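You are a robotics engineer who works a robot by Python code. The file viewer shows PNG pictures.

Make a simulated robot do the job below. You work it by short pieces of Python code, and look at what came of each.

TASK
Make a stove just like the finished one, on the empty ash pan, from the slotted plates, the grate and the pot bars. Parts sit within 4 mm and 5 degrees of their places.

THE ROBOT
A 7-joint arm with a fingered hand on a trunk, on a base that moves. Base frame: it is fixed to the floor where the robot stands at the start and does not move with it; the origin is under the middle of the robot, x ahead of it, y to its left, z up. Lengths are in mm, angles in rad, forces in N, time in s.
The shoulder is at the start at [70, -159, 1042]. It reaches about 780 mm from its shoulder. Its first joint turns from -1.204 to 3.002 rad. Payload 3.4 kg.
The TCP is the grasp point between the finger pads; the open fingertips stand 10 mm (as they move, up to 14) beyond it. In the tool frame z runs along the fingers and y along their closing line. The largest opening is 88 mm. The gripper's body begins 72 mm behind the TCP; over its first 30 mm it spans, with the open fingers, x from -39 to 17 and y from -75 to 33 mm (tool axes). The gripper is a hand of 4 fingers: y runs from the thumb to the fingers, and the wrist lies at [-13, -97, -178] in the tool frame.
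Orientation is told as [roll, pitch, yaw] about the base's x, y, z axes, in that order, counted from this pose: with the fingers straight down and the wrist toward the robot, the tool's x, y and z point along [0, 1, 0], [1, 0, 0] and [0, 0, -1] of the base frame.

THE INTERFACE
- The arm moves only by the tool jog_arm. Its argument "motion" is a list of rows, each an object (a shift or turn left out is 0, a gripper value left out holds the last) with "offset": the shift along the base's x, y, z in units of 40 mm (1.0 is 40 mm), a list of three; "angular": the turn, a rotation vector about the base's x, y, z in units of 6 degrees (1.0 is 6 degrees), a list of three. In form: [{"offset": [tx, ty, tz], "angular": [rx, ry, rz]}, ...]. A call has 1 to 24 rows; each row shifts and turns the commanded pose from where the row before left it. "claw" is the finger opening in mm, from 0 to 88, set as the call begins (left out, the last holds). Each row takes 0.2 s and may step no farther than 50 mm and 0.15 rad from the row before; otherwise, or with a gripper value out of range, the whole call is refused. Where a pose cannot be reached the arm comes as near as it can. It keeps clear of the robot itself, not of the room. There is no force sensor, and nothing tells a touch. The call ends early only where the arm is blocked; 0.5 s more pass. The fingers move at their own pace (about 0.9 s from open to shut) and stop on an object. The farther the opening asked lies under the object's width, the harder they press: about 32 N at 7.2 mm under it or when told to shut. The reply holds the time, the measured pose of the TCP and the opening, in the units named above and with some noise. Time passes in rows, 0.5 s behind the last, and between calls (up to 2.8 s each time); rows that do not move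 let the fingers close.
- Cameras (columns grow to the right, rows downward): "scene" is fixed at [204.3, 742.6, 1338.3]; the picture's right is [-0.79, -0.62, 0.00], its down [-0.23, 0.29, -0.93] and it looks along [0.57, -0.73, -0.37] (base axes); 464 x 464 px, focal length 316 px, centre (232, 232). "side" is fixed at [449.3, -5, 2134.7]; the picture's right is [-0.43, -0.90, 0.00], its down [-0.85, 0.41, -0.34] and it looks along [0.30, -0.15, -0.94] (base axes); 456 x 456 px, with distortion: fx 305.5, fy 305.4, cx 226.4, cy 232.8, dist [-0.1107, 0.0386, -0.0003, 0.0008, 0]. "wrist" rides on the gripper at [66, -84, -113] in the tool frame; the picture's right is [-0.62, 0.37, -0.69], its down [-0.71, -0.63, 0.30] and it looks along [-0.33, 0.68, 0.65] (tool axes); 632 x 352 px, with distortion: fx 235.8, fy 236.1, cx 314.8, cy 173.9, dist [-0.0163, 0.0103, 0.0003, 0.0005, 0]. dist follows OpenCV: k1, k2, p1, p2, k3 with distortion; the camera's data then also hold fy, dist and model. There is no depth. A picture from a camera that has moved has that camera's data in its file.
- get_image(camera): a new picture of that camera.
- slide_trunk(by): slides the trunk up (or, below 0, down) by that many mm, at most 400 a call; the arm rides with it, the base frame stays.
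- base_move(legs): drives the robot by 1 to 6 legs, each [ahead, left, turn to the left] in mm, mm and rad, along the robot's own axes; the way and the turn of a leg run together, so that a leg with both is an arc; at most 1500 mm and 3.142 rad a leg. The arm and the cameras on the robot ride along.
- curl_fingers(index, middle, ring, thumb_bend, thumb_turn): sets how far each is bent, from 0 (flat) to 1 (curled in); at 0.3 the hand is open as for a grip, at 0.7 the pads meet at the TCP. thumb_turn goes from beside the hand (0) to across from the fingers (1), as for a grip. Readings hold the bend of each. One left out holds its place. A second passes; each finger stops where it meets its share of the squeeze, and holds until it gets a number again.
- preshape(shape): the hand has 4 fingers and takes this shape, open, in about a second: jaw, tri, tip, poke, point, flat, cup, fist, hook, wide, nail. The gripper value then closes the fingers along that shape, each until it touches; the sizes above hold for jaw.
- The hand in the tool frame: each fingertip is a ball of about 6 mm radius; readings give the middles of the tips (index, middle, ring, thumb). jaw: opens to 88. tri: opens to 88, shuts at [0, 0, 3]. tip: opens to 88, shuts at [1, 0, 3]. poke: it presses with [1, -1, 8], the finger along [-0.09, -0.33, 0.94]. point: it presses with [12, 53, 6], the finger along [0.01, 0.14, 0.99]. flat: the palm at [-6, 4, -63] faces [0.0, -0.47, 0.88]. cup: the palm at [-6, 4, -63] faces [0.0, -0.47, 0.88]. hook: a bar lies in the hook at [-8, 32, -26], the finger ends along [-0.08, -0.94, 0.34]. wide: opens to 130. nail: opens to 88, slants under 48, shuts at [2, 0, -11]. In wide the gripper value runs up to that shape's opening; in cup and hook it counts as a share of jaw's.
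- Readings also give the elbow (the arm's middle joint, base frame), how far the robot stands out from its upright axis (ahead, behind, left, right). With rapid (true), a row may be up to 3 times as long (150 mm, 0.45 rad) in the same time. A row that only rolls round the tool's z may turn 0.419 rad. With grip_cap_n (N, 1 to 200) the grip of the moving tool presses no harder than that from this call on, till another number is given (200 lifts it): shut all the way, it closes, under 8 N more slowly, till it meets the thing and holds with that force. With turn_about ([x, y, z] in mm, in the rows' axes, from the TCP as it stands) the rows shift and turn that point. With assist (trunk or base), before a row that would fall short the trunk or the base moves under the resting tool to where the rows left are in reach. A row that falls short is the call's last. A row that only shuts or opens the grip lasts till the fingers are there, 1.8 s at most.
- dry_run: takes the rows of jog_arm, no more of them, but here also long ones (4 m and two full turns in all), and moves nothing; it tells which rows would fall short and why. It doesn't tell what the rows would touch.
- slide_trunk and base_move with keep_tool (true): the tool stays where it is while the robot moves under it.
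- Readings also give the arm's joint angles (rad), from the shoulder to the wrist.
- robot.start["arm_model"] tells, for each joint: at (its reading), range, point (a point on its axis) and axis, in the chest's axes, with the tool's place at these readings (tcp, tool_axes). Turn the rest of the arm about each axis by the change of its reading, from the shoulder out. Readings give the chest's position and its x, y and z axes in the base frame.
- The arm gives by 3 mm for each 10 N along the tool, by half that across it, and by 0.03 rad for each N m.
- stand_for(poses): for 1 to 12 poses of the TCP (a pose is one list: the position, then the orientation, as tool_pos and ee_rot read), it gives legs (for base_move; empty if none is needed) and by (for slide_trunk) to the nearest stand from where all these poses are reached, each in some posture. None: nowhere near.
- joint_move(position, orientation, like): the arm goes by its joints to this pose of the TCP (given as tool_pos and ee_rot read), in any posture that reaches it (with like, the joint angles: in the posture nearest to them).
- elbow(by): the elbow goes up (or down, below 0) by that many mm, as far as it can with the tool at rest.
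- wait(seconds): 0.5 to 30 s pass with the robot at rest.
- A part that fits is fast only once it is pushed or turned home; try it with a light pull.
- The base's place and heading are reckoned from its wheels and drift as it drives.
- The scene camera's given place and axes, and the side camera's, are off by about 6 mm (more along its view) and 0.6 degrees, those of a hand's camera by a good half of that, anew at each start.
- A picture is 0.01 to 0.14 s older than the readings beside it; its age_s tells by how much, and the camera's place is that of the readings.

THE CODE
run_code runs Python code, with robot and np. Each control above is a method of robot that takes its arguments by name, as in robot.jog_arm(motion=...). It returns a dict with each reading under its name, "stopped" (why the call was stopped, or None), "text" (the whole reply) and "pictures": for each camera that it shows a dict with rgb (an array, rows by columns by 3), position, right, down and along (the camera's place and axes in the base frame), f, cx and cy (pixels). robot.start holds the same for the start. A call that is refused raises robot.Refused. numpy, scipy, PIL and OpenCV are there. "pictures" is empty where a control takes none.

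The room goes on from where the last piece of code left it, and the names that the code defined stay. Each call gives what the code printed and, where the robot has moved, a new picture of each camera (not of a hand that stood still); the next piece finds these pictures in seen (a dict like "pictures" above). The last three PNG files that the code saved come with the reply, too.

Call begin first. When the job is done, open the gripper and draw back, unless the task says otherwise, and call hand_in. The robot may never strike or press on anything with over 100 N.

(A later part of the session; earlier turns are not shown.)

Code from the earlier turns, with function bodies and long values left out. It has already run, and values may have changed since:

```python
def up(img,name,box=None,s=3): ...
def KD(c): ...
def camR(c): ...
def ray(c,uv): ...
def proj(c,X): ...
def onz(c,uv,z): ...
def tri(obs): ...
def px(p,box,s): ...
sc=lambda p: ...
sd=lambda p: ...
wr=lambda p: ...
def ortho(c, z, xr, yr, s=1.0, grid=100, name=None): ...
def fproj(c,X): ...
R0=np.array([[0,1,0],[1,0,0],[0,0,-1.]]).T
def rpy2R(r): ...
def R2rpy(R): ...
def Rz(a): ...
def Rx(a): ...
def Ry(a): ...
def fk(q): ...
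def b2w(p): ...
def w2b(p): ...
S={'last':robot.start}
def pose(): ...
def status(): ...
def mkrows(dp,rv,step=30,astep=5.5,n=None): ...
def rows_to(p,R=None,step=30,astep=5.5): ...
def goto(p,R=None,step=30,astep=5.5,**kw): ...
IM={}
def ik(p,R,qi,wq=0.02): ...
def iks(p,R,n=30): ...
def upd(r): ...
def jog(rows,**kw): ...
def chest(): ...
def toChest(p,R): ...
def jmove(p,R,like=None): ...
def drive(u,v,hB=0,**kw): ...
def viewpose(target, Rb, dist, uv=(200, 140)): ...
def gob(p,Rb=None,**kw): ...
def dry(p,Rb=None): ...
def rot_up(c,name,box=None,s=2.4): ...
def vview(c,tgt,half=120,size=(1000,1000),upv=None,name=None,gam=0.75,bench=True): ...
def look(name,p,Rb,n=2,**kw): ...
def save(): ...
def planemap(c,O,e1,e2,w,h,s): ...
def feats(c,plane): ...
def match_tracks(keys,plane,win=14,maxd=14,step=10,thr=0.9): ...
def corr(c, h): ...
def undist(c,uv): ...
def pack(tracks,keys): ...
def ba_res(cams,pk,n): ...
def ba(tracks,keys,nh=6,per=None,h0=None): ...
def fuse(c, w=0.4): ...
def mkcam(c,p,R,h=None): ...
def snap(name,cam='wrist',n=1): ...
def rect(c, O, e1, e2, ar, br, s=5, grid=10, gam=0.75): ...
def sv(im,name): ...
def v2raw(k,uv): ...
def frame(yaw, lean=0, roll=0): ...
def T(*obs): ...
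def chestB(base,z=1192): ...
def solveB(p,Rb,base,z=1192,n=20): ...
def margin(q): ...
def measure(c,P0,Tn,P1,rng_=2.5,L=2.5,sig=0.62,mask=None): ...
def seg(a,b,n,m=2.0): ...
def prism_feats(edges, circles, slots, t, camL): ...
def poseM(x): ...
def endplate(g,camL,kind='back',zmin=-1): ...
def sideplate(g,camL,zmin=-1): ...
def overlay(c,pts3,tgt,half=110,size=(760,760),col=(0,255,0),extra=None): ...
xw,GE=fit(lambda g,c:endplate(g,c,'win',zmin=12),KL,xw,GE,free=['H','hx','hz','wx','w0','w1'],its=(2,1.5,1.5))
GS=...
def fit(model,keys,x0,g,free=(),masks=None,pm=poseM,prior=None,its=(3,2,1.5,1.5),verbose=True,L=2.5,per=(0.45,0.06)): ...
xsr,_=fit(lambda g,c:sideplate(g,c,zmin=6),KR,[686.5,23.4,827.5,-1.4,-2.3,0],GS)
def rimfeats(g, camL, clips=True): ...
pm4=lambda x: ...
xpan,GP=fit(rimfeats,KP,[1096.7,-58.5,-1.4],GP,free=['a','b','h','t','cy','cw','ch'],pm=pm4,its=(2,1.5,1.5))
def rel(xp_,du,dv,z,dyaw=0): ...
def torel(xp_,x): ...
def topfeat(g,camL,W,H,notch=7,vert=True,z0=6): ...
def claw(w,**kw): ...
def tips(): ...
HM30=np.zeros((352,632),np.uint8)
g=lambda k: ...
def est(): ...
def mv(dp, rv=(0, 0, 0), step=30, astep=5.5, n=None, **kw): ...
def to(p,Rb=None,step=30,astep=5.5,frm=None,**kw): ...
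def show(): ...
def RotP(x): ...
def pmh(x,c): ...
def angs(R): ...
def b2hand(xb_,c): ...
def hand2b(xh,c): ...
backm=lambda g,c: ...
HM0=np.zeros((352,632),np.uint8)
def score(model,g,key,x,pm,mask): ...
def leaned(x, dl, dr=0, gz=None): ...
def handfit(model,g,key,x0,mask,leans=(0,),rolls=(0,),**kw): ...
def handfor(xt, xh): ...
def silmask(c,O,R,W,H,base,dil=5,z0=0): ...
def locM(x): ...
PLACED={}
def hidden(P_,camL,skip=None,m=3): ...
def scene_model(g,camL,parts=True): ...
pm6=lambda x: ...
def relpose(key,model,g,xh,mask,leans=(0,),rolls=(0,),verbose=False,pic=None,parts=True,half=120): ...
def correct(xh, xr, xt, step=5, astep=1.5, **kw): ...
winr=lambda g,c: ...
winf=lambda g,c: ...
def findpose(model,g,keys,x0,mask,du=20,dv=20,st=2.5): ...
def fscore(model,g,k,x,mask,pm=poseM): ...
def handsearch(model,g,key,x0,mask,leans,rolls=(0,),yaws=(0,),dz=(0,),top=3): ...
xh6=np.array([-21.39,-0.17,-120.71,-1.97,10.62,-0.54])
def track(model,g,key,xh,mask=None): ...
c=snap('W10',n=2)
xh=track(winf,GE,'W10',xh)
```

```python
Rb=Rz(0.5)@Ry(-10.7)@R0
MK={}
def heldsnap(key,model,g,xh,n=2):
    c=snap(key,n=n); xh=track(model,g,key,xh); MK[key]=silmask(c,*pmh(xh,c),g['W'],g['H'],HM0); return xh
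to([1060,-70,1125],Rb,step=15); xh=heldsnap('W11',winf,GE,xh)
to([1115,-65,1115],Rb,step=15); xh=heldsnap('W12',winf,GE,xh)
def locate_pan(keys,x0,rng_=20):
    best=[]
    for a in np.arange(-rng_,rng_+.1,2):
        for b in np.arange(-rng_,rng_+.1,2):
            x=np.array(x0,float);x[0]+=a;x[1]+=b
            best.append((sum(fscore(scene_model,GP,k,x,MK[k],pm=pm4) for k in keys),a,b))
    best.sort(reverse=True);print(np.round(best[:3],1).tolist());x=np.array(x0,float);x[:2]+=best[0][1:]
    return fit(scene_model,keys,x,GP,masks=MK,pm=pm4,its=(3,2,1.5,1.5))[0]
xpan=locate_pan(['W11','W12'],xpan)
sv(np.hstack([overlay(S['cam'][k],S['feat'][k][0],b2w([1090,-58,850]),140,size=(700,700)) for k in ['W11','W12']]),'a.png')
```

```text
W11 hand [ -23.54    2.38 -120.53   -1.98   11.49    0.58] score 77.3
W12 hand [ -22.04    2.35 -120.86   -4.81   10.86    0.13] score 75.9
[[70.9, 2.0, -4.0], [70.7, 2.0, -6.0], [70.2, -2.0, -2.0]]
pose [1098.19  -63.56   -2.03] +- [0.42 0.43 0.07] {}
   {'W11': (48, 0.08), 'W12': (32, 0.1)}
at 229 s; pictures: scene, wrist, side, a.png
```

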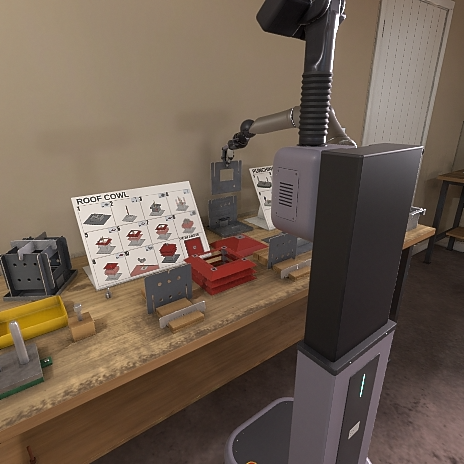

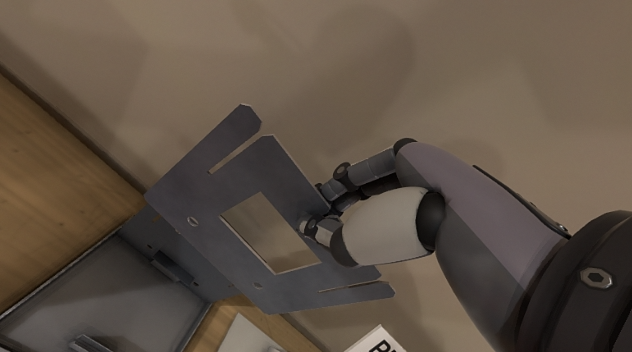

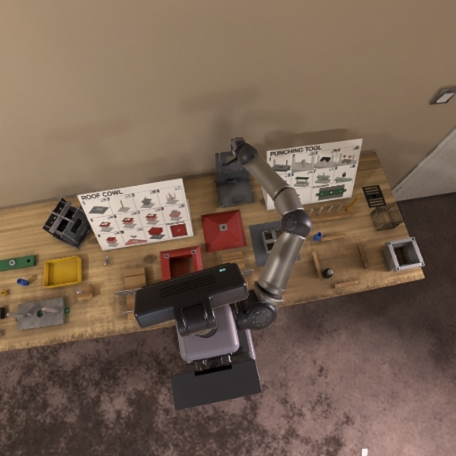

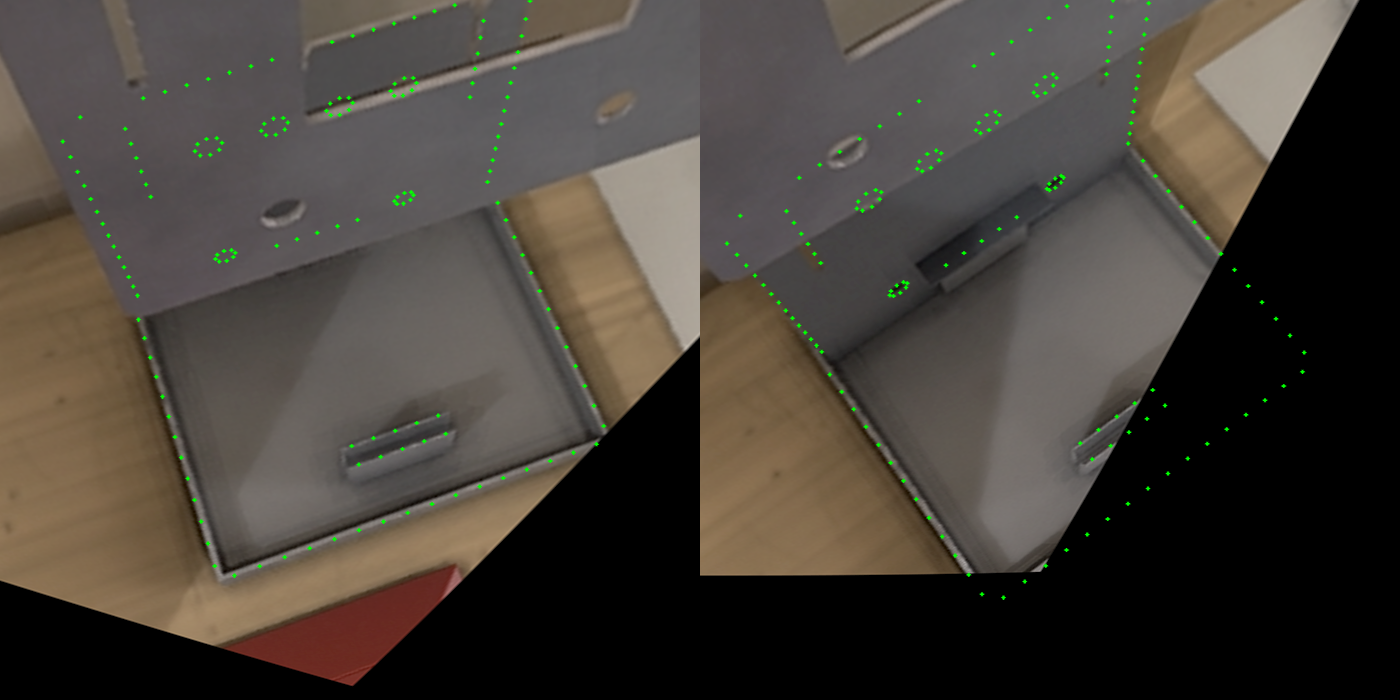

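```python
p,Rb=handfor(rel(xpan,-50,0,990),xh); to(p,Rb,step=15,astep=2)
p,Rb=handfor(rel(xpan,-50,0,885),xh); to(p,Rb,step=15,astep=2); show()
xh=heldsnap('W13',winf,GE,xh); xh,xr=relpose('W13',winf,GE,xh,HM0)
correct(xh,xr,[-50,0,856,0,0,0])
xh=heldsnap('W14',winf,GE,xh); xh,xr=relpose('W14',winf,GE,xh,HM0,pic='a.png')
```

```text
t 232.7 est [1047.38  -61.88 1008.1 ] [ -0.92 -10.85   2.96] gap 1.5 q [ 2.24  0.78  0.53  1.68 -2.05 -0.44  1.22] elb [ 680. -182. 1304.]
W13 hand [ -21.98    3.26 -120.72   -3.18   10.76    0.87] score 70.6
hand [ -21.98    3.26 -120.72   -3.18   10.76    0.87] 
 rel [-48.85   0.39 885.33   1.67  -0.19   0.52]  (readings only [-49.81   1.29 885.36   1.69  -0.13   0.56] )
  move [ -0.76   0.78 -29.32] [-0.51  0.2  -1.67]
W14 hand [ -22.18    1.96 -120.75   -4.75   10.91    0.03] score 68.6
hand [ -22.19    1.97 -120.77   -4.76   10.93    0.04] 
 rel [-51.95  -0.89 857.35  -1.37   0.22  -0.42]  (readings only [-50.78  -0.32 856.54  -1.34   0.21  -0.42] )
at 234 s; pictures: scene, wrist, side, a.png
```

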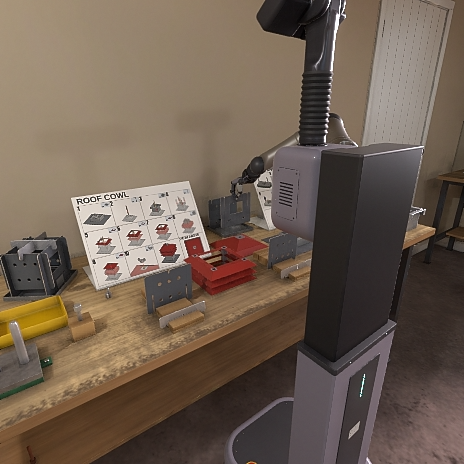

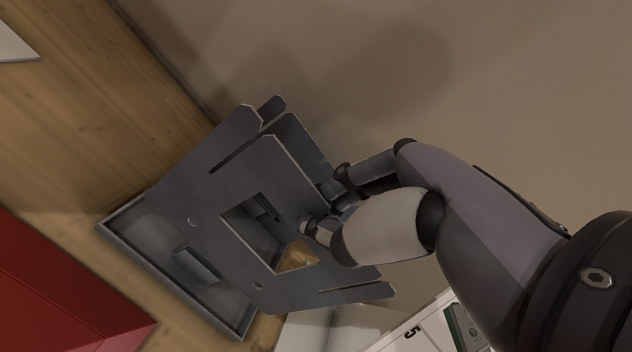

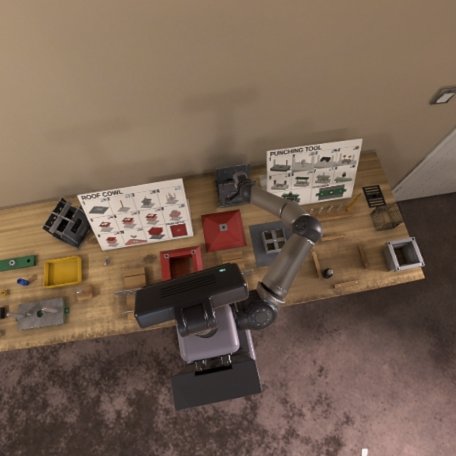

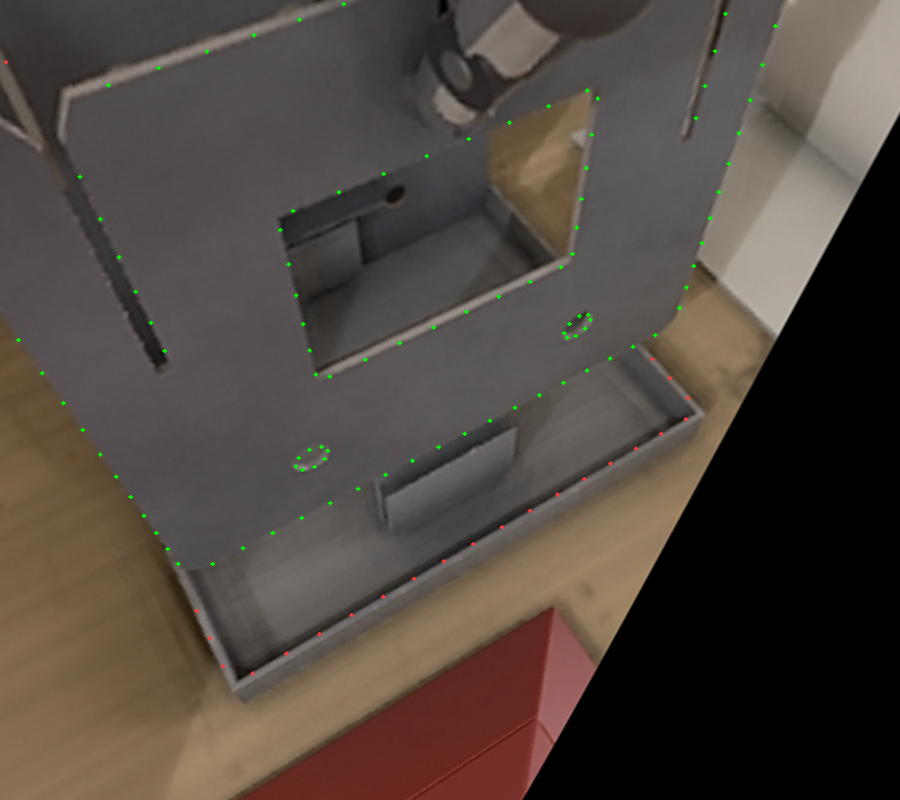

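```python
correct(xh,xr,[-50.3,0,853,-0.5,0,0])
xh=heldsnap('W15',winf,GE,xh); xh,xr=relpose('W15',winf,GE,xh,HM0)
if abs(xr[0]+50)<1.8 and abs(xr[3])<2.5:
    correct(xh,xr,[-50,0,839,xr[3]/2,0,0],step=2.5)
    xh=heldsnap('W16',winf,GE,xh); xh,xr=relpose('W16',winf,GE,xh,HM0,pic='a.png')
```

```text
move [ 1.15 -0.06 -4.35] [ 0.41 -0.25  0.87]
W15 hand [ -21.96    2.92 -120.78   -4.74   10.84    0.49] score 68.9
hand [ -21.94    2.92 -120.8    -4.76   10.83    0.48] 
 rel [-49.11   0.82 851.42  -0.82  -0.04   0.48]  (readings only [-49.04   1.12 851.85  -0.81  -0.06   0.48] )
  move [ -0.78   0.23 -12.41] [-0.48  0.06  0.41]
W16 hand [ -21.81    2.24 -120.75   -4.8    10.68    0.18] score 66.0
hand [ -21.83    2.24 -120.74   -4.8    10.69    0.18] 
 rel [-51.35  -0.26 840.31  -0.34  -0.2   -0.18]  (readings only [-50.06   0.39 839.54  -0.3   -0.21  -0.18] )
at 236 s; pictures: scene, wrist, side, a.png
```

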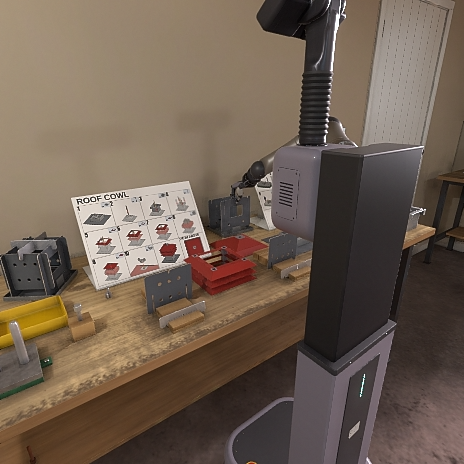

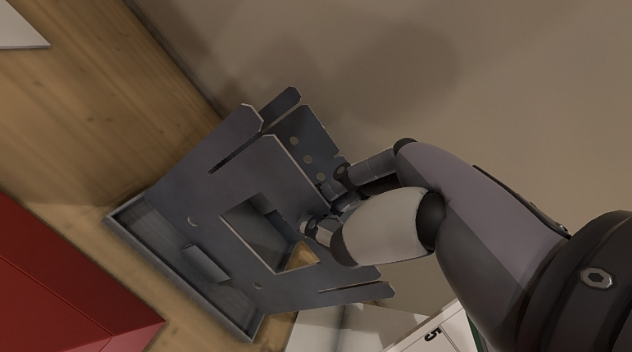

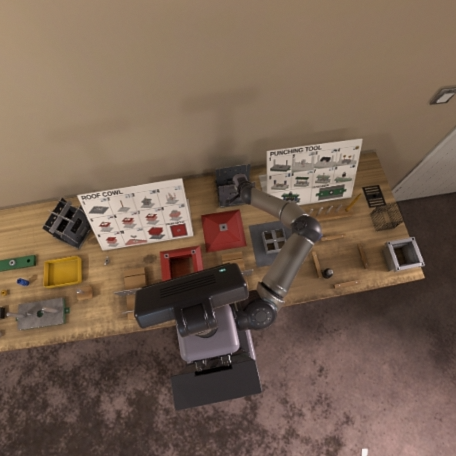

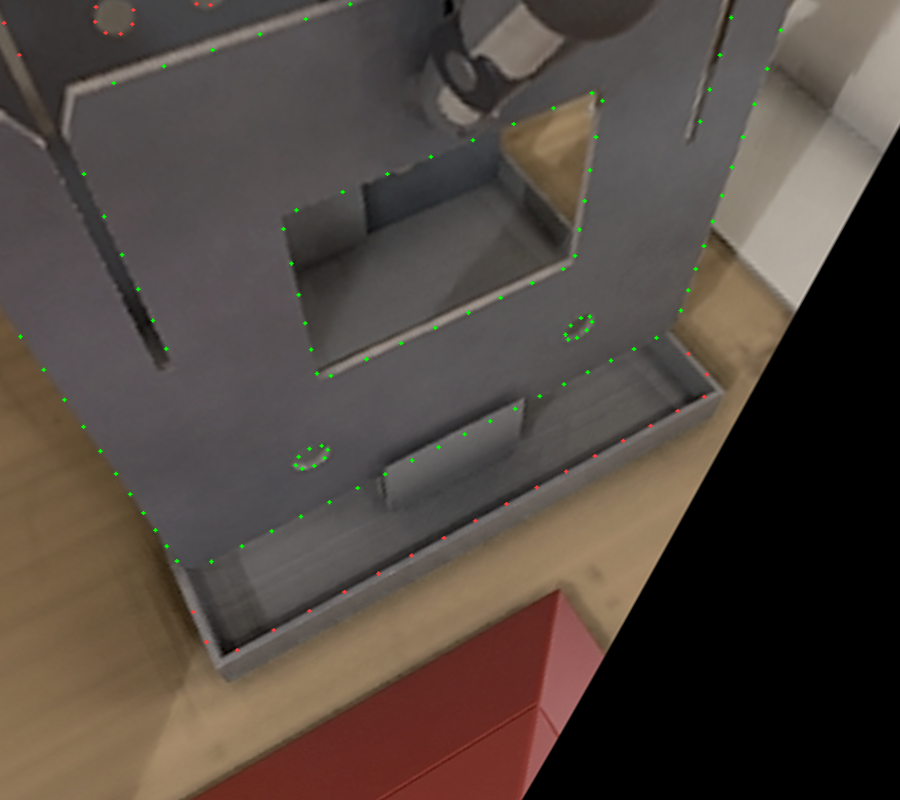

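```python
mv([0.6,0,-10],step=1.5)
xh=heldsnap('W17',winf,GE,xh); xh,xr=relpose('W17',winf,GE,xh,HM0)
if xr[2]<832 and abs(xh[2]+120.7)<1:
    mv([0,0,821.0-xr[2]],step=1.5)
    xh=heldsnap('W18',winf,GE,xh); xh,xr=relpose('W18',winf,GE,xh,HM0)
```

```text
W17 hand [ -23.33    1.92 -120.85   -3.8    11.41    0.06] score 72.6
hand [ -23.33    1.93 -120.82   -3.8    11.4     0.07] 
 rel [-51.55  -0.16 830.41   0.63   0.52  -0.47]  (readings only [-50.52   1.04 829.72   0.69   0.52  -0.45] )
W18 hand [ -22.69    3.1  -120.8    -3.73   11.13    0.67] score 71.0
hand [ -22.69    3.1  -120.79   -3.73   11.13    0.67] 
 rel [-49.53   0.94 821.16   0.73   0.14   0.01]  (readings only [-48.87   1.75 821.21   0.76   0.12   0.03] )
at 240 s; pictures: scene, wrist, side
```

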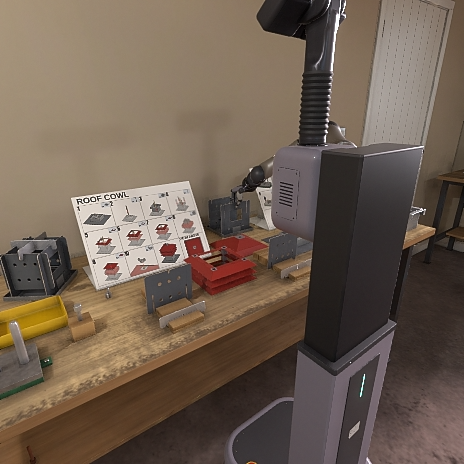

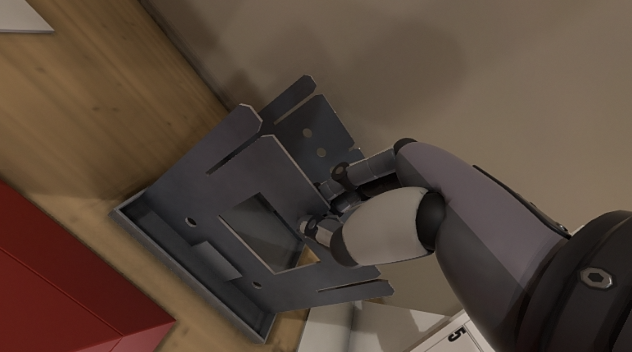

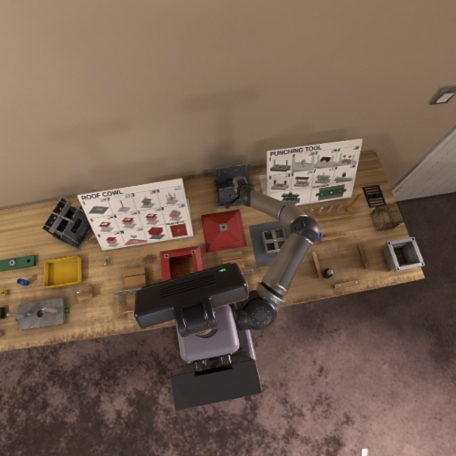

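```python
claw(30); tips()
mv([0,0,50],step=10); snap('E0',n=2)
look('E1',[1060,-90,1040],Rz(20)@R0)
look('E2',[1085,-50,1030],Rz(-30)@R0)
look('E3',[1050,-40,1020],Rz(-70)@Rx(0)@R0)
KE=['E0','E1','E2','E3']
for k in KE: MK[k]=HM30
PLACED['front']=(lambda g,c:endplate(g,c,'win',zmin=14),GE,np.array([-50,0.5,821.5,0.5,0,0]))
def survey(keys,names=None,its=(3,2,1.5,1.5),n_it=2,pic=None,pk=None):
    global xpan
    orig={k:IM[k] for k in keys}
    for it in range(n_it):
        for nm in (names or list(PLACED)):
            mod,g,xr=PLACED[nm]
            def m2(gg,cl,nm=nm,mod=mod,xr=xr):
                a,t,b=mod(gg,cl);O,R=locM(xr);ap=a@R.T+O;k=~hidden(ap,R@cl+O,nm)&(ap[:,2]>16);return a[k],t[k],b[k]
            x0=np.r_[rel(xpan,xr[0],xr[1],xr[2],xr[3])[:4],xr[4:]]
            x,_=fit(m2,keys,x0,g,masks=MK,its=its if it==0 else (1.5,1.5),verbose=False,per=(0.45,0.06) if it==0 else None,prior=[3,3,3,2,2,2])
            PLACED[nm]=(mod,g,torel(xpan,x))
        for k in keys: IM[k]=orig[k]
        xpan,_=fit(scene_model,keys,xpan,GP,masks=MK,pm=pm4,its=(2,1.5),verbose=(it==n_it-1))
        F_=S['feat'];cams=S['cam']
        for k in keys: IM[k]=cams[k]
        xpan,_=fit(lambda g,c:scene_model(g,c,False),keys,xpan,GP,masks=MK,pm=pm4,its=(1.5,),verbose=False,per=None,prior=[.5,.5,.1])
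    for nm in PLACED: print(nm,PLACED[nm][2])
    print('pan',xpan)
    if pic: sv(np.hstack([overlay(cams[k],F_[k][0],b2w([xpan[0],xpan[1],890]),135,size=(700,700)) for k in pk]),pic)
    for k in keys: IM[k+'c']=IM[k];IM[k]=orig[k]
survey(KE,pic='a.png',pk=['E1','E3'],n_it=3)
```

```text
tri gap 31.4 bend [0.57, 0.56, 0.95, 0.55, 1.0] tips [[7.3, 20.8, 3.0], [-7.3, 21.3, 3.8], [-21.4, -6.1, -47.7], [-0.2, -22.3, 2.3]]
t 244.6 tcp [ 999.7 -367.5 1039.6] bench [1061.24  -90.68 1039.6 ] rpyB [-0.17  0.17 19.83] gap 31.5 
 q [ 2.1   0.81  0.78  1.29 -1.04 -0.68 -0.12] elbowB [ 692.36 -184.65 1277.8 ] base [461.8, 44.4, -0.28] chest z 1192.8
t 247.7 tcp [1033.1 -332.7 1029.3] bench [1084.27  -48.3  1029.3 ] rpyB [ -0.06   0.06 -29.68] gap 31.5 
 q [ 2.22  0.28  0.34  1.29 -1.25 -0.69  1.27] elbowB [ 731.75  -65.64 1335.5 ] base [461.8, 44.4, -0.28] chest z 1192.5
t 250.3 tcp [1003.5 -315.6 1020.3] bench [1051.21  -39.62 1020.3 ] rpyB [  0.     0.17 -70.07] gap 31.5 
 q [ 2.18  0.07  0.26  1.2  -1.04 -1.08  1.85] elbowB [ 746.05   -6.47 1330.8 ] base [461.8, 44.4, -0.28] chest z 1191.0
pose [1098.01  -63.29   -2.06] +- [0.24 0.25 0.04] {}
   {'E0': (129, 0.09), 'E1': (131, 0.1), 'E2': (126, 0.24), 'E3': (126, 0.1)}
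back [ 50.27   0.8  821.4    0.2    1.02   0.03]
front [-49.57   2.16 821.11   0.79  -0.11   0.13]
pan [1097.99  -63.25   -2.06]
at 250 s; pictures: scene, wrist, side, a.png
```

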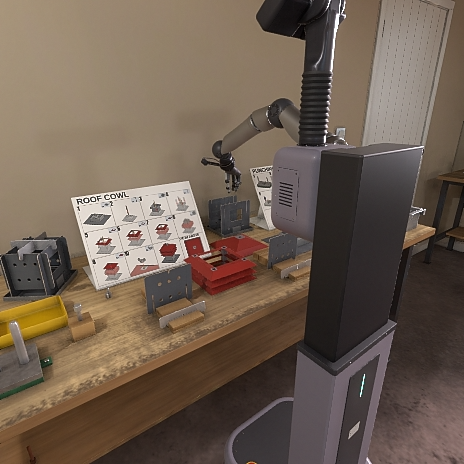

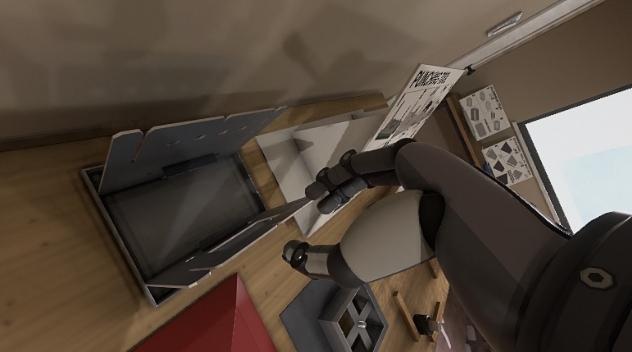

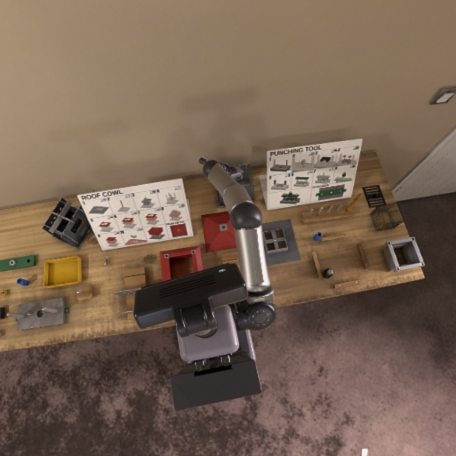

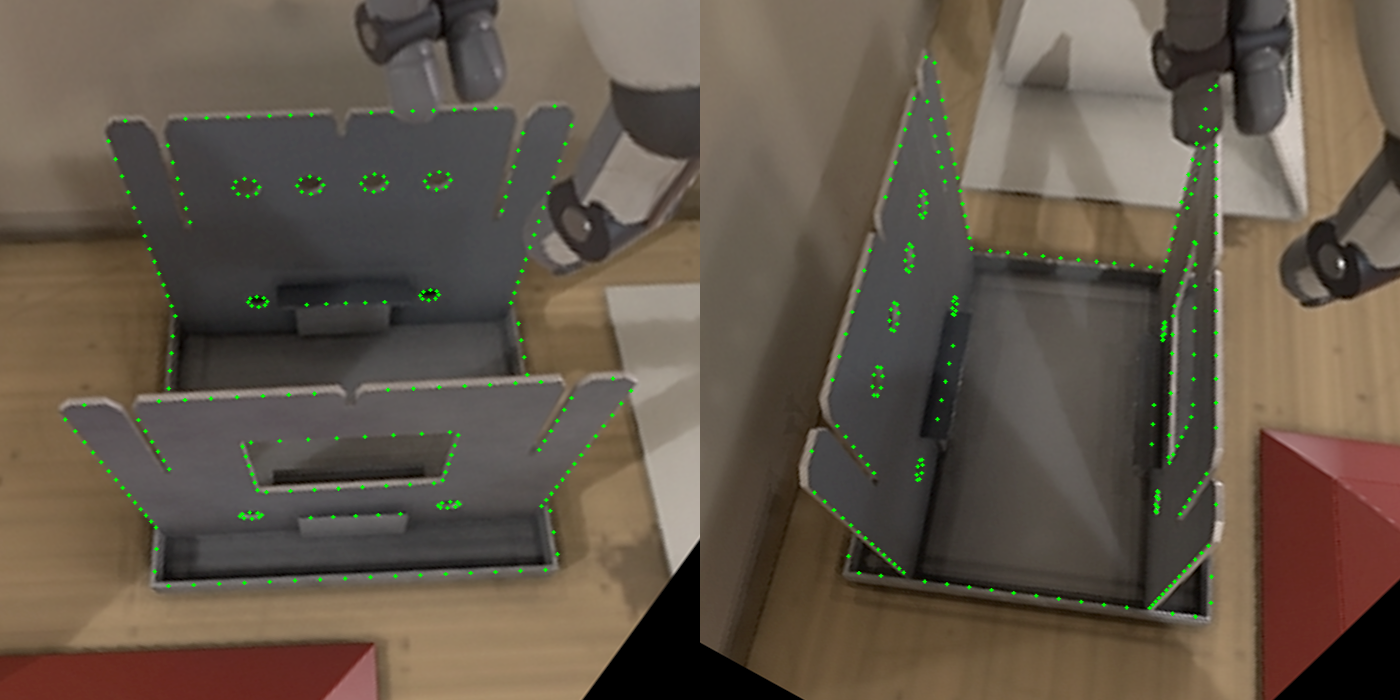

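```python
save()
to([1020,-40,1100],Rz(-35)@R0); to([960,-30,1130],R0,step=25); claw(34)
r=drive(200,200); show()
look('S0',[660,-10,1060],Rz(15)@R0)
look('S1',[680,22,990],Rz(-2)@Rx(15)@Ry(-4)@R0)
sider=lambda g,c:sideplate(g,c,zmin=6)
sidef=lambda g,c:sideplate(g,c)
x=findpose(sider,GS,['S0','S1'],xsr,HM30)
xs1,_=fit(sider,['S0','S1'],x,GS,masks=HM30,its=(4,2.5,1.5,1.5))
sv(np.hstack([overlay(S['cam'][k],S['feat'][k][0],b2w([690,20,890]),size=(600,600)) for k in ['S0','S1']]),'a.png')
```

```text
t 256.8 est [ 729.3     9.63 1128.76] [ 0.09 -0.31  0.52] gap 30.9 q [ 2.78  0.67  0.36  1.9  -1.29 -0.68  0.82] elb [ 379. -125. 1392.]
t 259.0 tcp [ 635.3 -183.9 1062.3] bench [ 661.31   -9.74 1062.3 ] rpyB [-0.23 -0.11 15.13] gap 30.9 
 q [ 2.95  0.92  0.11  2.2  -1.51 -0.55  0.64] elbowB [ 335.47 -181.82 1352.4 ] base [251.0, 135.5, -0.264] chest z 1192.0
t 261.1 tcp [ 662.  -157.4  988.4] bench [680.07  22.86 988.4 ] rpyB [15.36 -3.78 -2.81] gap 30.9 
 q [ 2.54  1.08  0.3   2.22 -2.25 -0.53  1.56] elbowB [ 374.3  -200.23 1289.1 ] base [251.0, 135.5, -0.264] chest z 1192.0
[[110.9, 0.0, -2.5], [91.7, 2.5, -2.5], [89.2, 0.0, 0.0]]
pose [689.16  21.53 827.33  -2.18  -2.29  -0.09] +- [0.41 0.42 0.49 0.11 0.1  0.13] {}
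   {'S0': (55, 0.07), 'S1': (52, 0.09)}
at 261 s; pictures: scene, wrist, side, a.png
```

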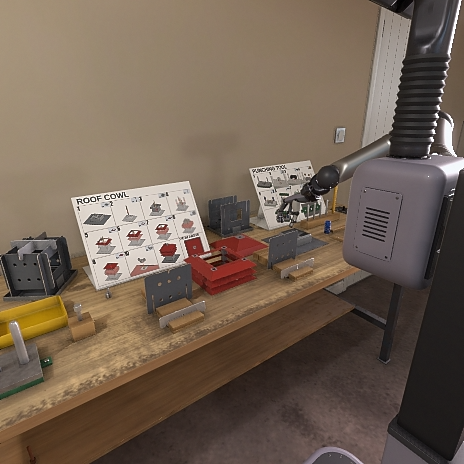

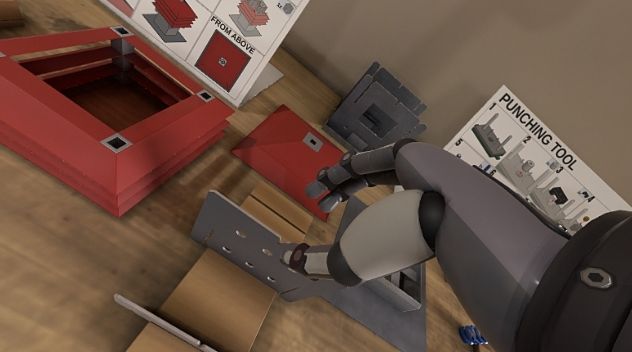

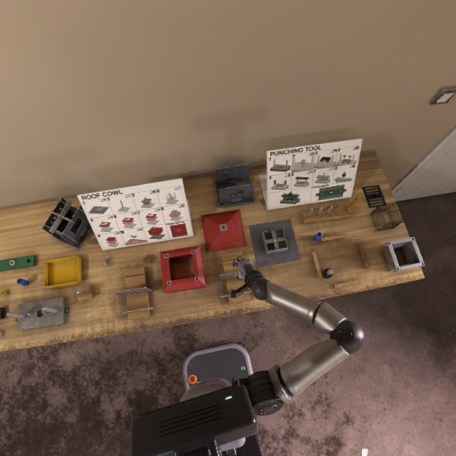

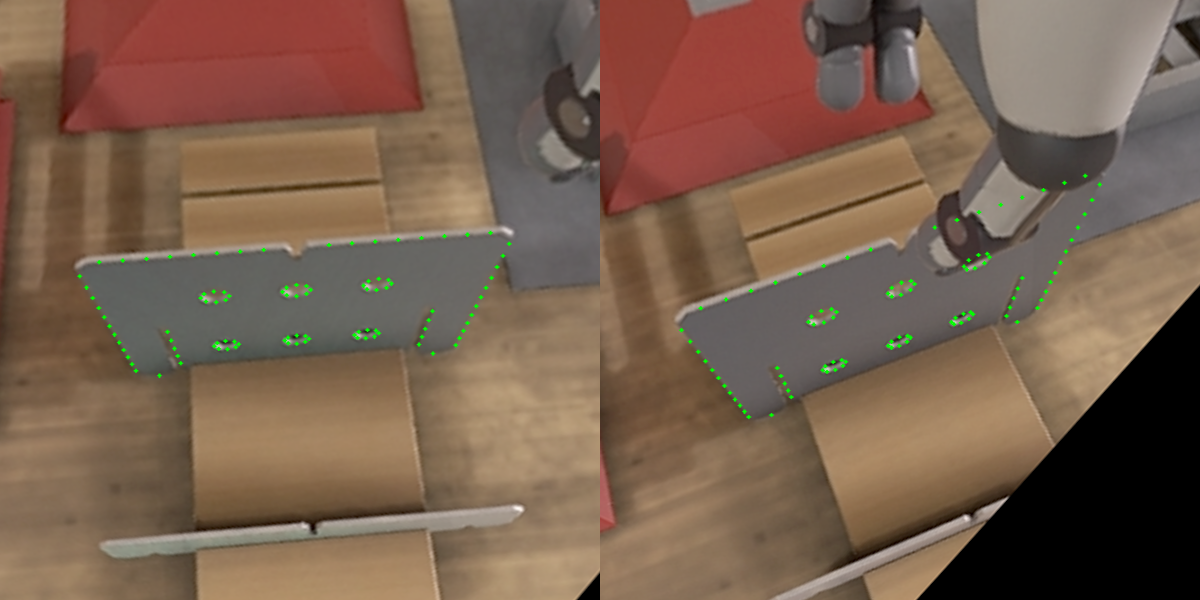

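```python
def approach(model,g,xo,Rrel,hz,du=1.0,key='G0',dx=0):
    Rg=Rz(xo[3])@Rrel@R0
    pc=np.array(xo[:3])+RotP(xo)@[0,dx,hz]+Rz(xo[3])@[du,0,0]     # where the pinch is to be
    pg=pc-Rg@[0,0,2.0]
    to(pg+[0,0,32],Rg); to(pg,Rg,step=10); show()
    c=snap(key); xh=handfit(model,g,key,b2hand(xo,c),HM30)
    pin=xh[:3]+RotP(xh)@[0,dx,hz]; print('pinch point in hand',pin,'bench',hand2b(xh,c))
    return xh,pin
xh,pin=approach(sider,GS,xs1,Rx(15)@Ry(-5),97.5,du=1.0,key='S2')
```

```text
t 263.2 est [685.22  20.89 925.82] [15.14 -5.1  -3.67] gap 30.9 q [ 2.18  1.12  0.48  2.15 -2.62 -0.56  1.79] elb [ 396. -203. 1250.]
pose [ -4.34 -24.83 -95.37   0.67   3.1  -15.  ] +- [0.11 0.13 0.27 0.11 0.12 0.1 ] {}
   {'S2': (49, 0.07)}
pinch point in hand [ 0.46  0.46 -1.33] bench [689.71  21.54 827.28  -2.22  -2.28   0.03]
at 263 s; pictures: scene, wrist, side
```

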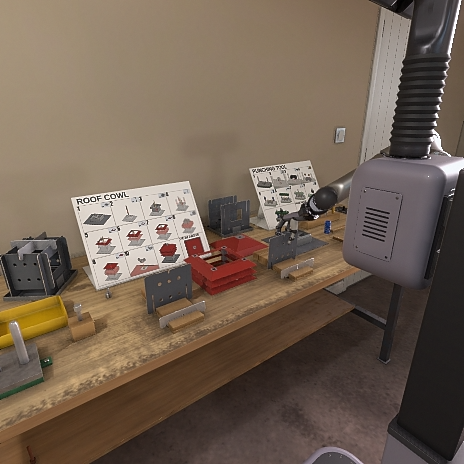

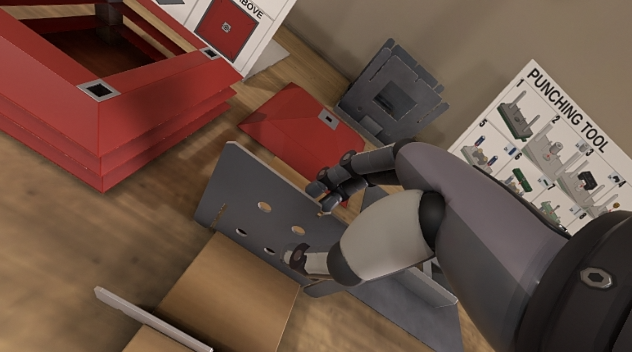

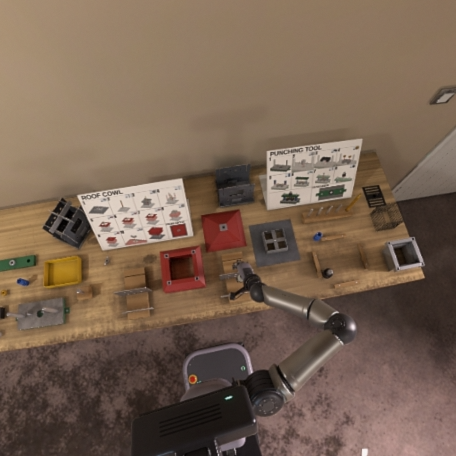

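```python
def leaned(x,dl,dr=0,dy=0):
    Pv=np.array([0,0,-2.]);Rr=Rz(dy)@Ry(dl)@Rx(dr); return np.r_[Pv+Rr@(np.array(x[:3])-Pv),angs(Rr@RotP(x))]
def handsearch(model,g,key,x0,mask,leans,rolls=(0,),yaws=(0,),top=3):
    cs=[]
    for l in leans:
        for r_ in rolls:
            for y in yaws:
                x=leaned(x0,l,r_,y); cs.append((fscore(model,g,key,x,mask,pm=lambda x:pmh(x,IM[key])),x))
    cs.sort(key=lambda t:-t[0]);out=[]
    for s_,x in cs[:top]:
        xx=fit(model,[key],x,g,masks=mask,pm=pmh,per=None,its=(3,2,1.5,1.5),verbose=False)[0]
        out.append((score(model,g,key,xx,pmh,mask),xx))
    out.sort(key=lambda t:-t[0])
    return out[0][1]
def pickup(modr,modf,g,xh,hz,lift=45):
    claw(10); claw(0); tips(); S['ref']=1e9
    c=snap('G1'); xh=track(modr,g,'G1',xh)
    mv([0,0,10],step=4); c=snap('G2'); xh=track(modr,g,'G2',xh); pin=xh[:3]+RotP(xh)@[0,0,hz]; print(hand2b(xh,c),pin)
    if abs(pin[2]+1.5)<4:
        mv([0,0,lift],step=8); c=snap('G3'); S['ref']=1e9
        xh=handsearch(modf,g,'G3',xh,HM0,np.arange(-6,12.1,1),np.arange(-2,2.1,1),np.arange(-9,9.1,1.5)); S['ref']=score(modf,g,'G3',xh,pmh,HM0)
        print('hand',xh,S['ref'],'bench',hand2b(xh,c),'pinch',xh[:3]+RotP(xh)@[0,0,hz]); tips()
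        O,R=pmh(xh,c);a,_,_=modf(g,R.T@(c['position']-O)); sv(overlay(c,a@R.T+O,O+R@[0,0,g['H']/2],half=110,size=(640,640)),'a.png')
    return xh
mv([0.8,0.4,-0.3])
xh=pickup(sider,sidef,GS,xh,97.5)
```

```text
tri gap 0.0 bend [0.7, 0.71, 0.97, 0.73, 1.0] tips [[7.4, 4.2, 2.8], [-6.5, 5.6, 3.0], [-20.4, -5.8, -49.0], [0.0, -3.6, 1.9]]
G1 hand [ -5.24 -26.1  -93.24   0.8    3.95 -14.98] score 46.8
G2 hand [ -5.94 -26.28 -93.27   0.89   4.42 -15.22] score 45.5
[689.13  20.54 838.58  -1.67  -1.24  -0.26] [ 0.91 -0.57  0.53]
hand [ -8.12 -25.92 -93.41   1.94   6.13 -14.83] 54.8547924632149 bench [686.21  20.5  882.71  -0.12   0.24  -0.  ] pinch [ 1.09 -0.64  0.3 ]
tri gap 0.0 bend [0.7, 0.71, 1.0, 0.73, 1.0] tips [[8.5, 4.2, 2.9], [-6.5, 5.6, 3.0], [-21.3, -4.0, -55.6], [0.0, -3.6, 1.9]]
at 269 s; pictures: scene, wrist, side, a.png
```

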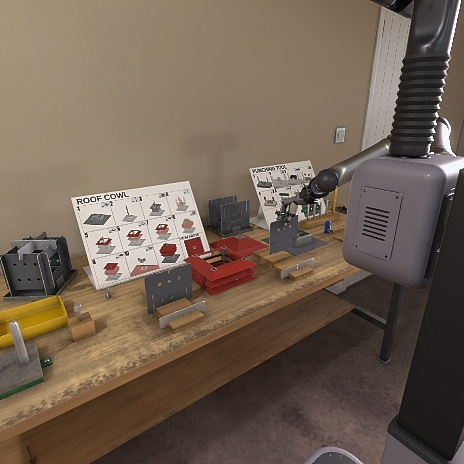

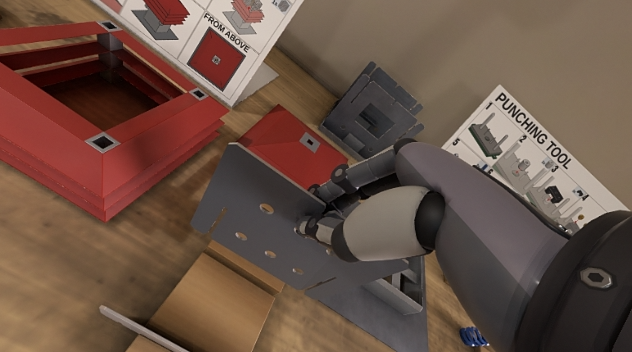

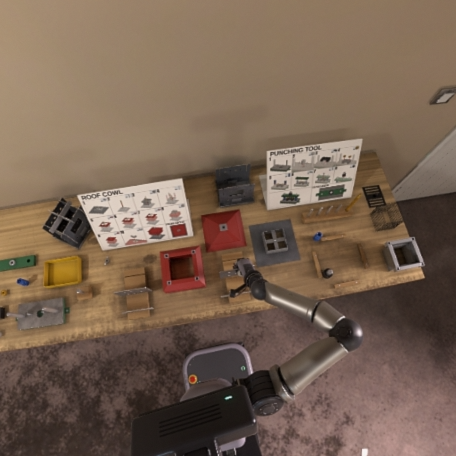

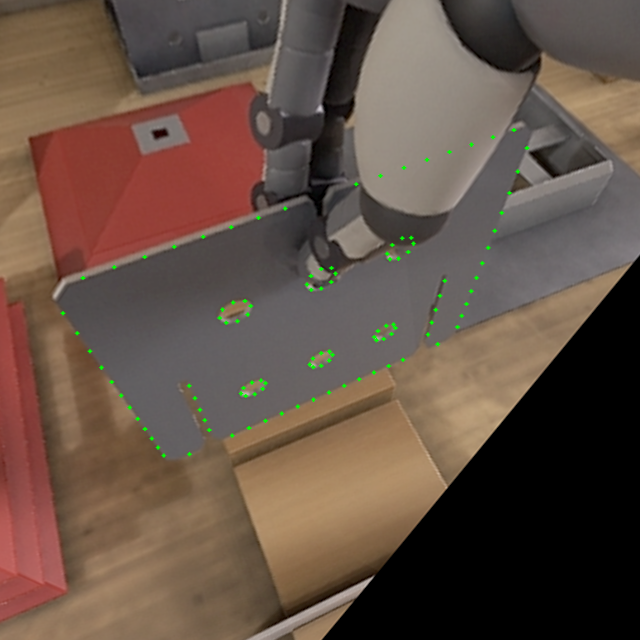

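```python
for z in [985,846]:
    p,Rb=handfor(rel(xpan,1,-61,z,-90),xh); print(p,np.degrees(R2rpy(Rb)))
    for base in [(440,170,0),(470,170,0)]:
        o=solveB(p,Rb,base,n=10); o=[t for t in o if t[0][0]>1.5 and t[0][4]<0]
        print(base,[(q.round(2).tolist(),pts[3].round().tolist(),pts[5].round().tolist()) for q,pts in sorted(o,key=lambda t:-t[0][0])[:2]])
p,Rb=handfor([740,-10,1020,-1,0,0],xh); to(p,Rb,step=15)
p,Rb=handfor([760,-20,1020,-92,0,0],xh); print(dry(p,Rb)); to(p,Rb,step=15,astep=4); show()
xh=heldsnap('S3',sidef,GS,xh)
```

```text
[1097.6  -123.25 1082.27] [ 15.1   -5.42 -95.52]
(440, 170, 0) [([2.04, 0.28, 0.54, 0.87, -1.42, -1.39, 2.14], [765.0, -50.0, 1294.0], [1050.0, -6.0, 1241.0])]
(470, 170, 0) [([2.23, -0.09, -0.2, 1.14, -0.65, -1.01, 2.04], [777.0, 32.0, 1342.0], [1050.0, -6.0, 1241.0]), ([2.18, 0.33, 0.47, 1.14, -1.42, -1.36, 2.26], [775.0, -66.0, 1325.0], [1050.0, -6.0, 1241.0])]
[1097.6  -123.25  943.27] [ 15.1   -5.42 -95.52]
(440, 170, 0) [([1.73, -0.22, -0.64, 0.81, -0.14, -0.89, 1.95], [787.0, 58.0, 1215.0], [1050.0, -6.0, 1102.0]), ([1.59, -0.34, -1.1, 0.81, -2.72, 0.92, -1.41], [782.0, 82.0, 1184.0], [1050.0, -6.0, 1102.0])]
(470, 170, 0) []
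every row is in reach
fingertips at the last pose, as now bent (base frame): [[734.0, -226.0, 1117.0], [720.0, -222.0, 1113.0], [699.0, -199.0, 1164.0], [730.0, -216.0, 1115.0]]
t 277.6 est [ 762.46  -19.55 1116.42] [ 15.18  -5.47 -95.46] gap 0.0 q [ 2.48  0.19  0.39  1.54 -1.22 -1.36  2.46] elb [ 466.   -2. 1396.]
S3 hand [ -9.3  -27.07 -93.07   3.14   7.04 -15.19] score 54.9
at 278 s; pictures: scene, wrist, side
```

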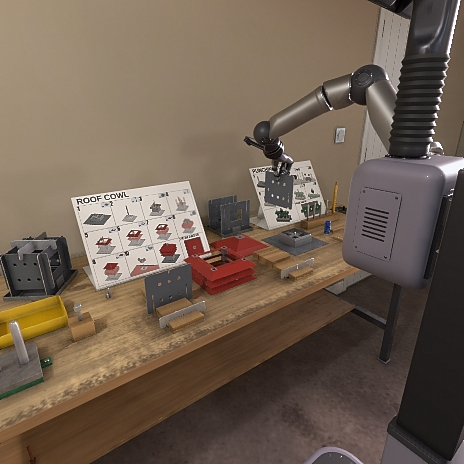

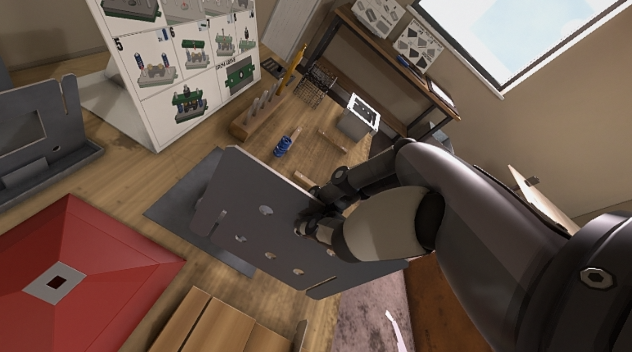

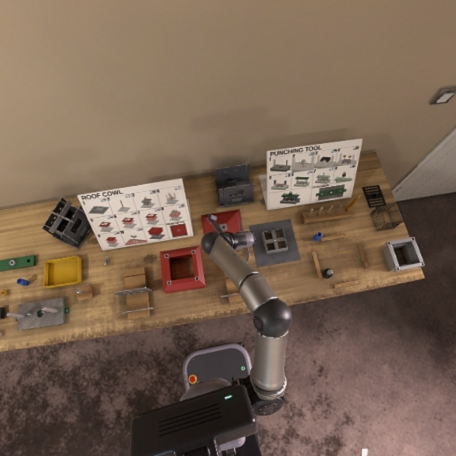

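```python
r=drive(460,170); show()
xh=heldsnap('S4',sidef,GS,xh)
p,Rb=handfor([1075,-125,1020,-92,0,0],xh); to(p,Rb,step=15); show()
xh=heldsnap('S5',sidef,GS,xh)
xpan=locate_pan(['S4','S5'],xpan)
sv(np.hstack([overlay(S['cam'][k],S['feat'][k][0],b2w([1095,-60,910]),150,size=(700,700)) for k in ['S4','S5']]),'a.png')
```

```text
t 280.1 est [1012.82  -46.61 1116.98] [ 15.29  -5.51 -95.4 ] gap 0.0 q [ 2.49  0.19  0.39  1.54 -1.22 -1.36  2.46] elb [ 714.  -32. 1396.]
S4 hand [ -9.5  -25.85 -93.22   4.16   7.22 -14.35] score 51.2
t 282.1 est [1076.17 -125.17 1117.74] [ 14.88  -5.85 -97.89] gap 0.0 q [ 2.28  0.23  0.3   1.12 -1.22 -1.34  2.2 ] elb [ 750.  -42. 1351.]
S5 hand [ -9.15 -25.35 -93.72   4.33   7.08 -14.05] score 56.1
[[213.3, 0.0, -2.0], [213.0, 2.0, -2.0], [206.7, -2.0, 0.0]]
pose [1097.33  -65.4    -2.16] +- [0.37 0.4  0.06] {}
   {'S4': (87, 0.1), 'S5': (74, 0.19)}
at 282 s; pictures: scene, wrist, side, a.png
```

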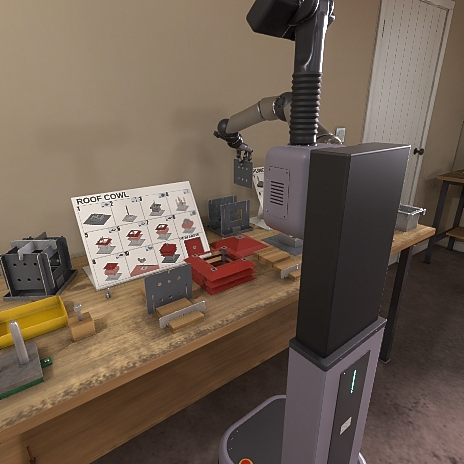

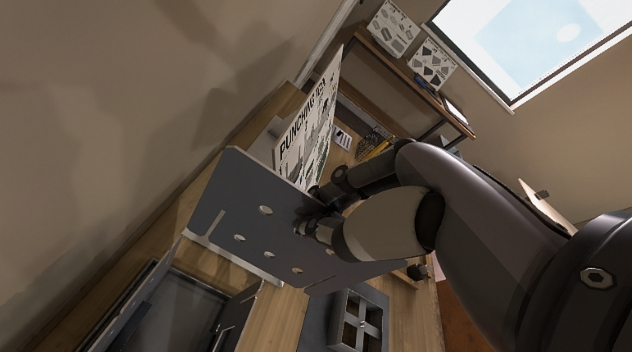

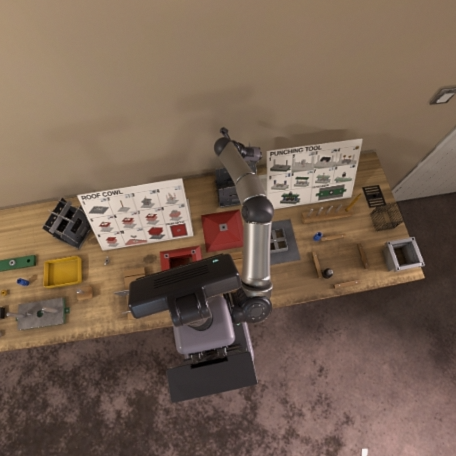

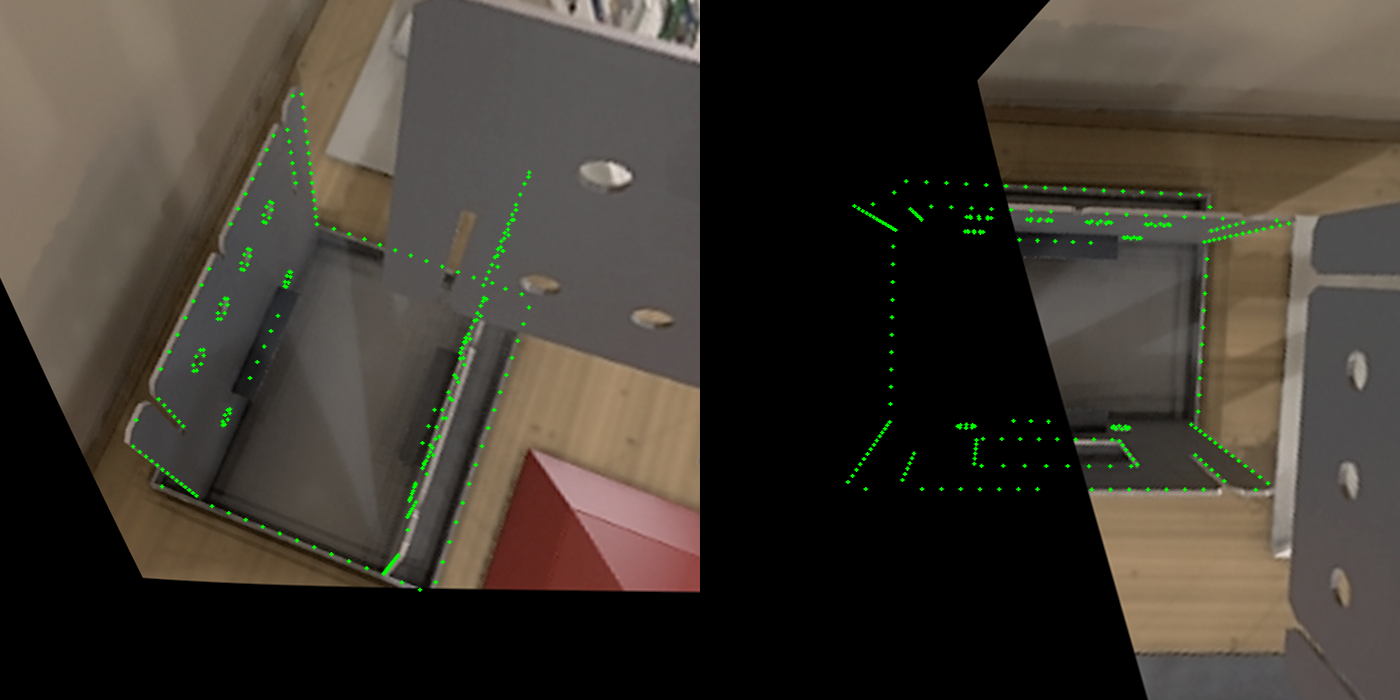

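```python
def ppt(nm,x,z):
    xr=PLACED[nm][2]; return np.array(xr[:3])+RotP(xr)@[0,x,z]
def slot_target(side,zp,z,yaw0=-90):
    a=ppt('front',62*side,zp);b=ppt('back',62*side,zp);m=(a+b)/2;d=b-a
    return np.array([m[0],m[1],z,yaw0+np.degrees(np.arctan2(d[1],d[0])),0,0]),a,b
xt,a,b=slot_target(-1,140,990);print(xt,a,b)
p,Rb=handfor(np.r_[rel(xpan,*xt[:4])],xh); to(p,Rb,step=10); show()
xh=heldsnap('S6',sidef,GS,xh); xh,xr=relpose('S6',sidef,GS,xh,HM0)
xt[2]=970; correct(xh,xr,xt)
xh=heldsnap('S7',sidef,GS,xh); xh,xr=relpose('S7',sidef,GS,xh,HM0,pic='a.png',half=100)
print(dry(est()[0]-[0,0,128]).split('\n')[0])
```

```text
[  2.   -60.7  990.   -90.62   0.     0.  ] [-48.97 -60.15 960.97] [ 52.97 -61.25 961.35]
t 283.6 est [1096.71 -124.91 1087.03] [ 14.8   -5.82 -98.8 ] gap 0.0 q [ 2.13  0.21  0.34  0.95 -1.23 -1.35  2.18] elb [ 772.  -35. 1314.]
S6 hand [ -9.12 -25.3  -93.69   4.38   7.06 -14.01] score 54.0
hand [ -9.12 -25.34 -93.71   4.38   7.08 -14.03] 
 rel [  2.04 -60.93 988.9  -90.69  -0.14   0.19]  (readings only [  0.97 -60.2  989.53 -90.64  -0.07   0.18] )
  move [  0.27  -0.02 -18.9 ] [0.15 0.18 0.07]
S7 hand [ -9.18 -25.15 -93.77   4.42   7.12 -13.88] score 51.2
hand [ -9.18 -25.15 -93.76   4.42   7.12 -13.87] 
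 rel [  2.82 -61.23 970.42 -90.81  -0.07   0.22]  (readings only [  2.54 -61.29 970.74 -90.76  -0.03   0.25] )
every row is in reach
at 285 s; pictures: scene, wrist, side, a.png
```

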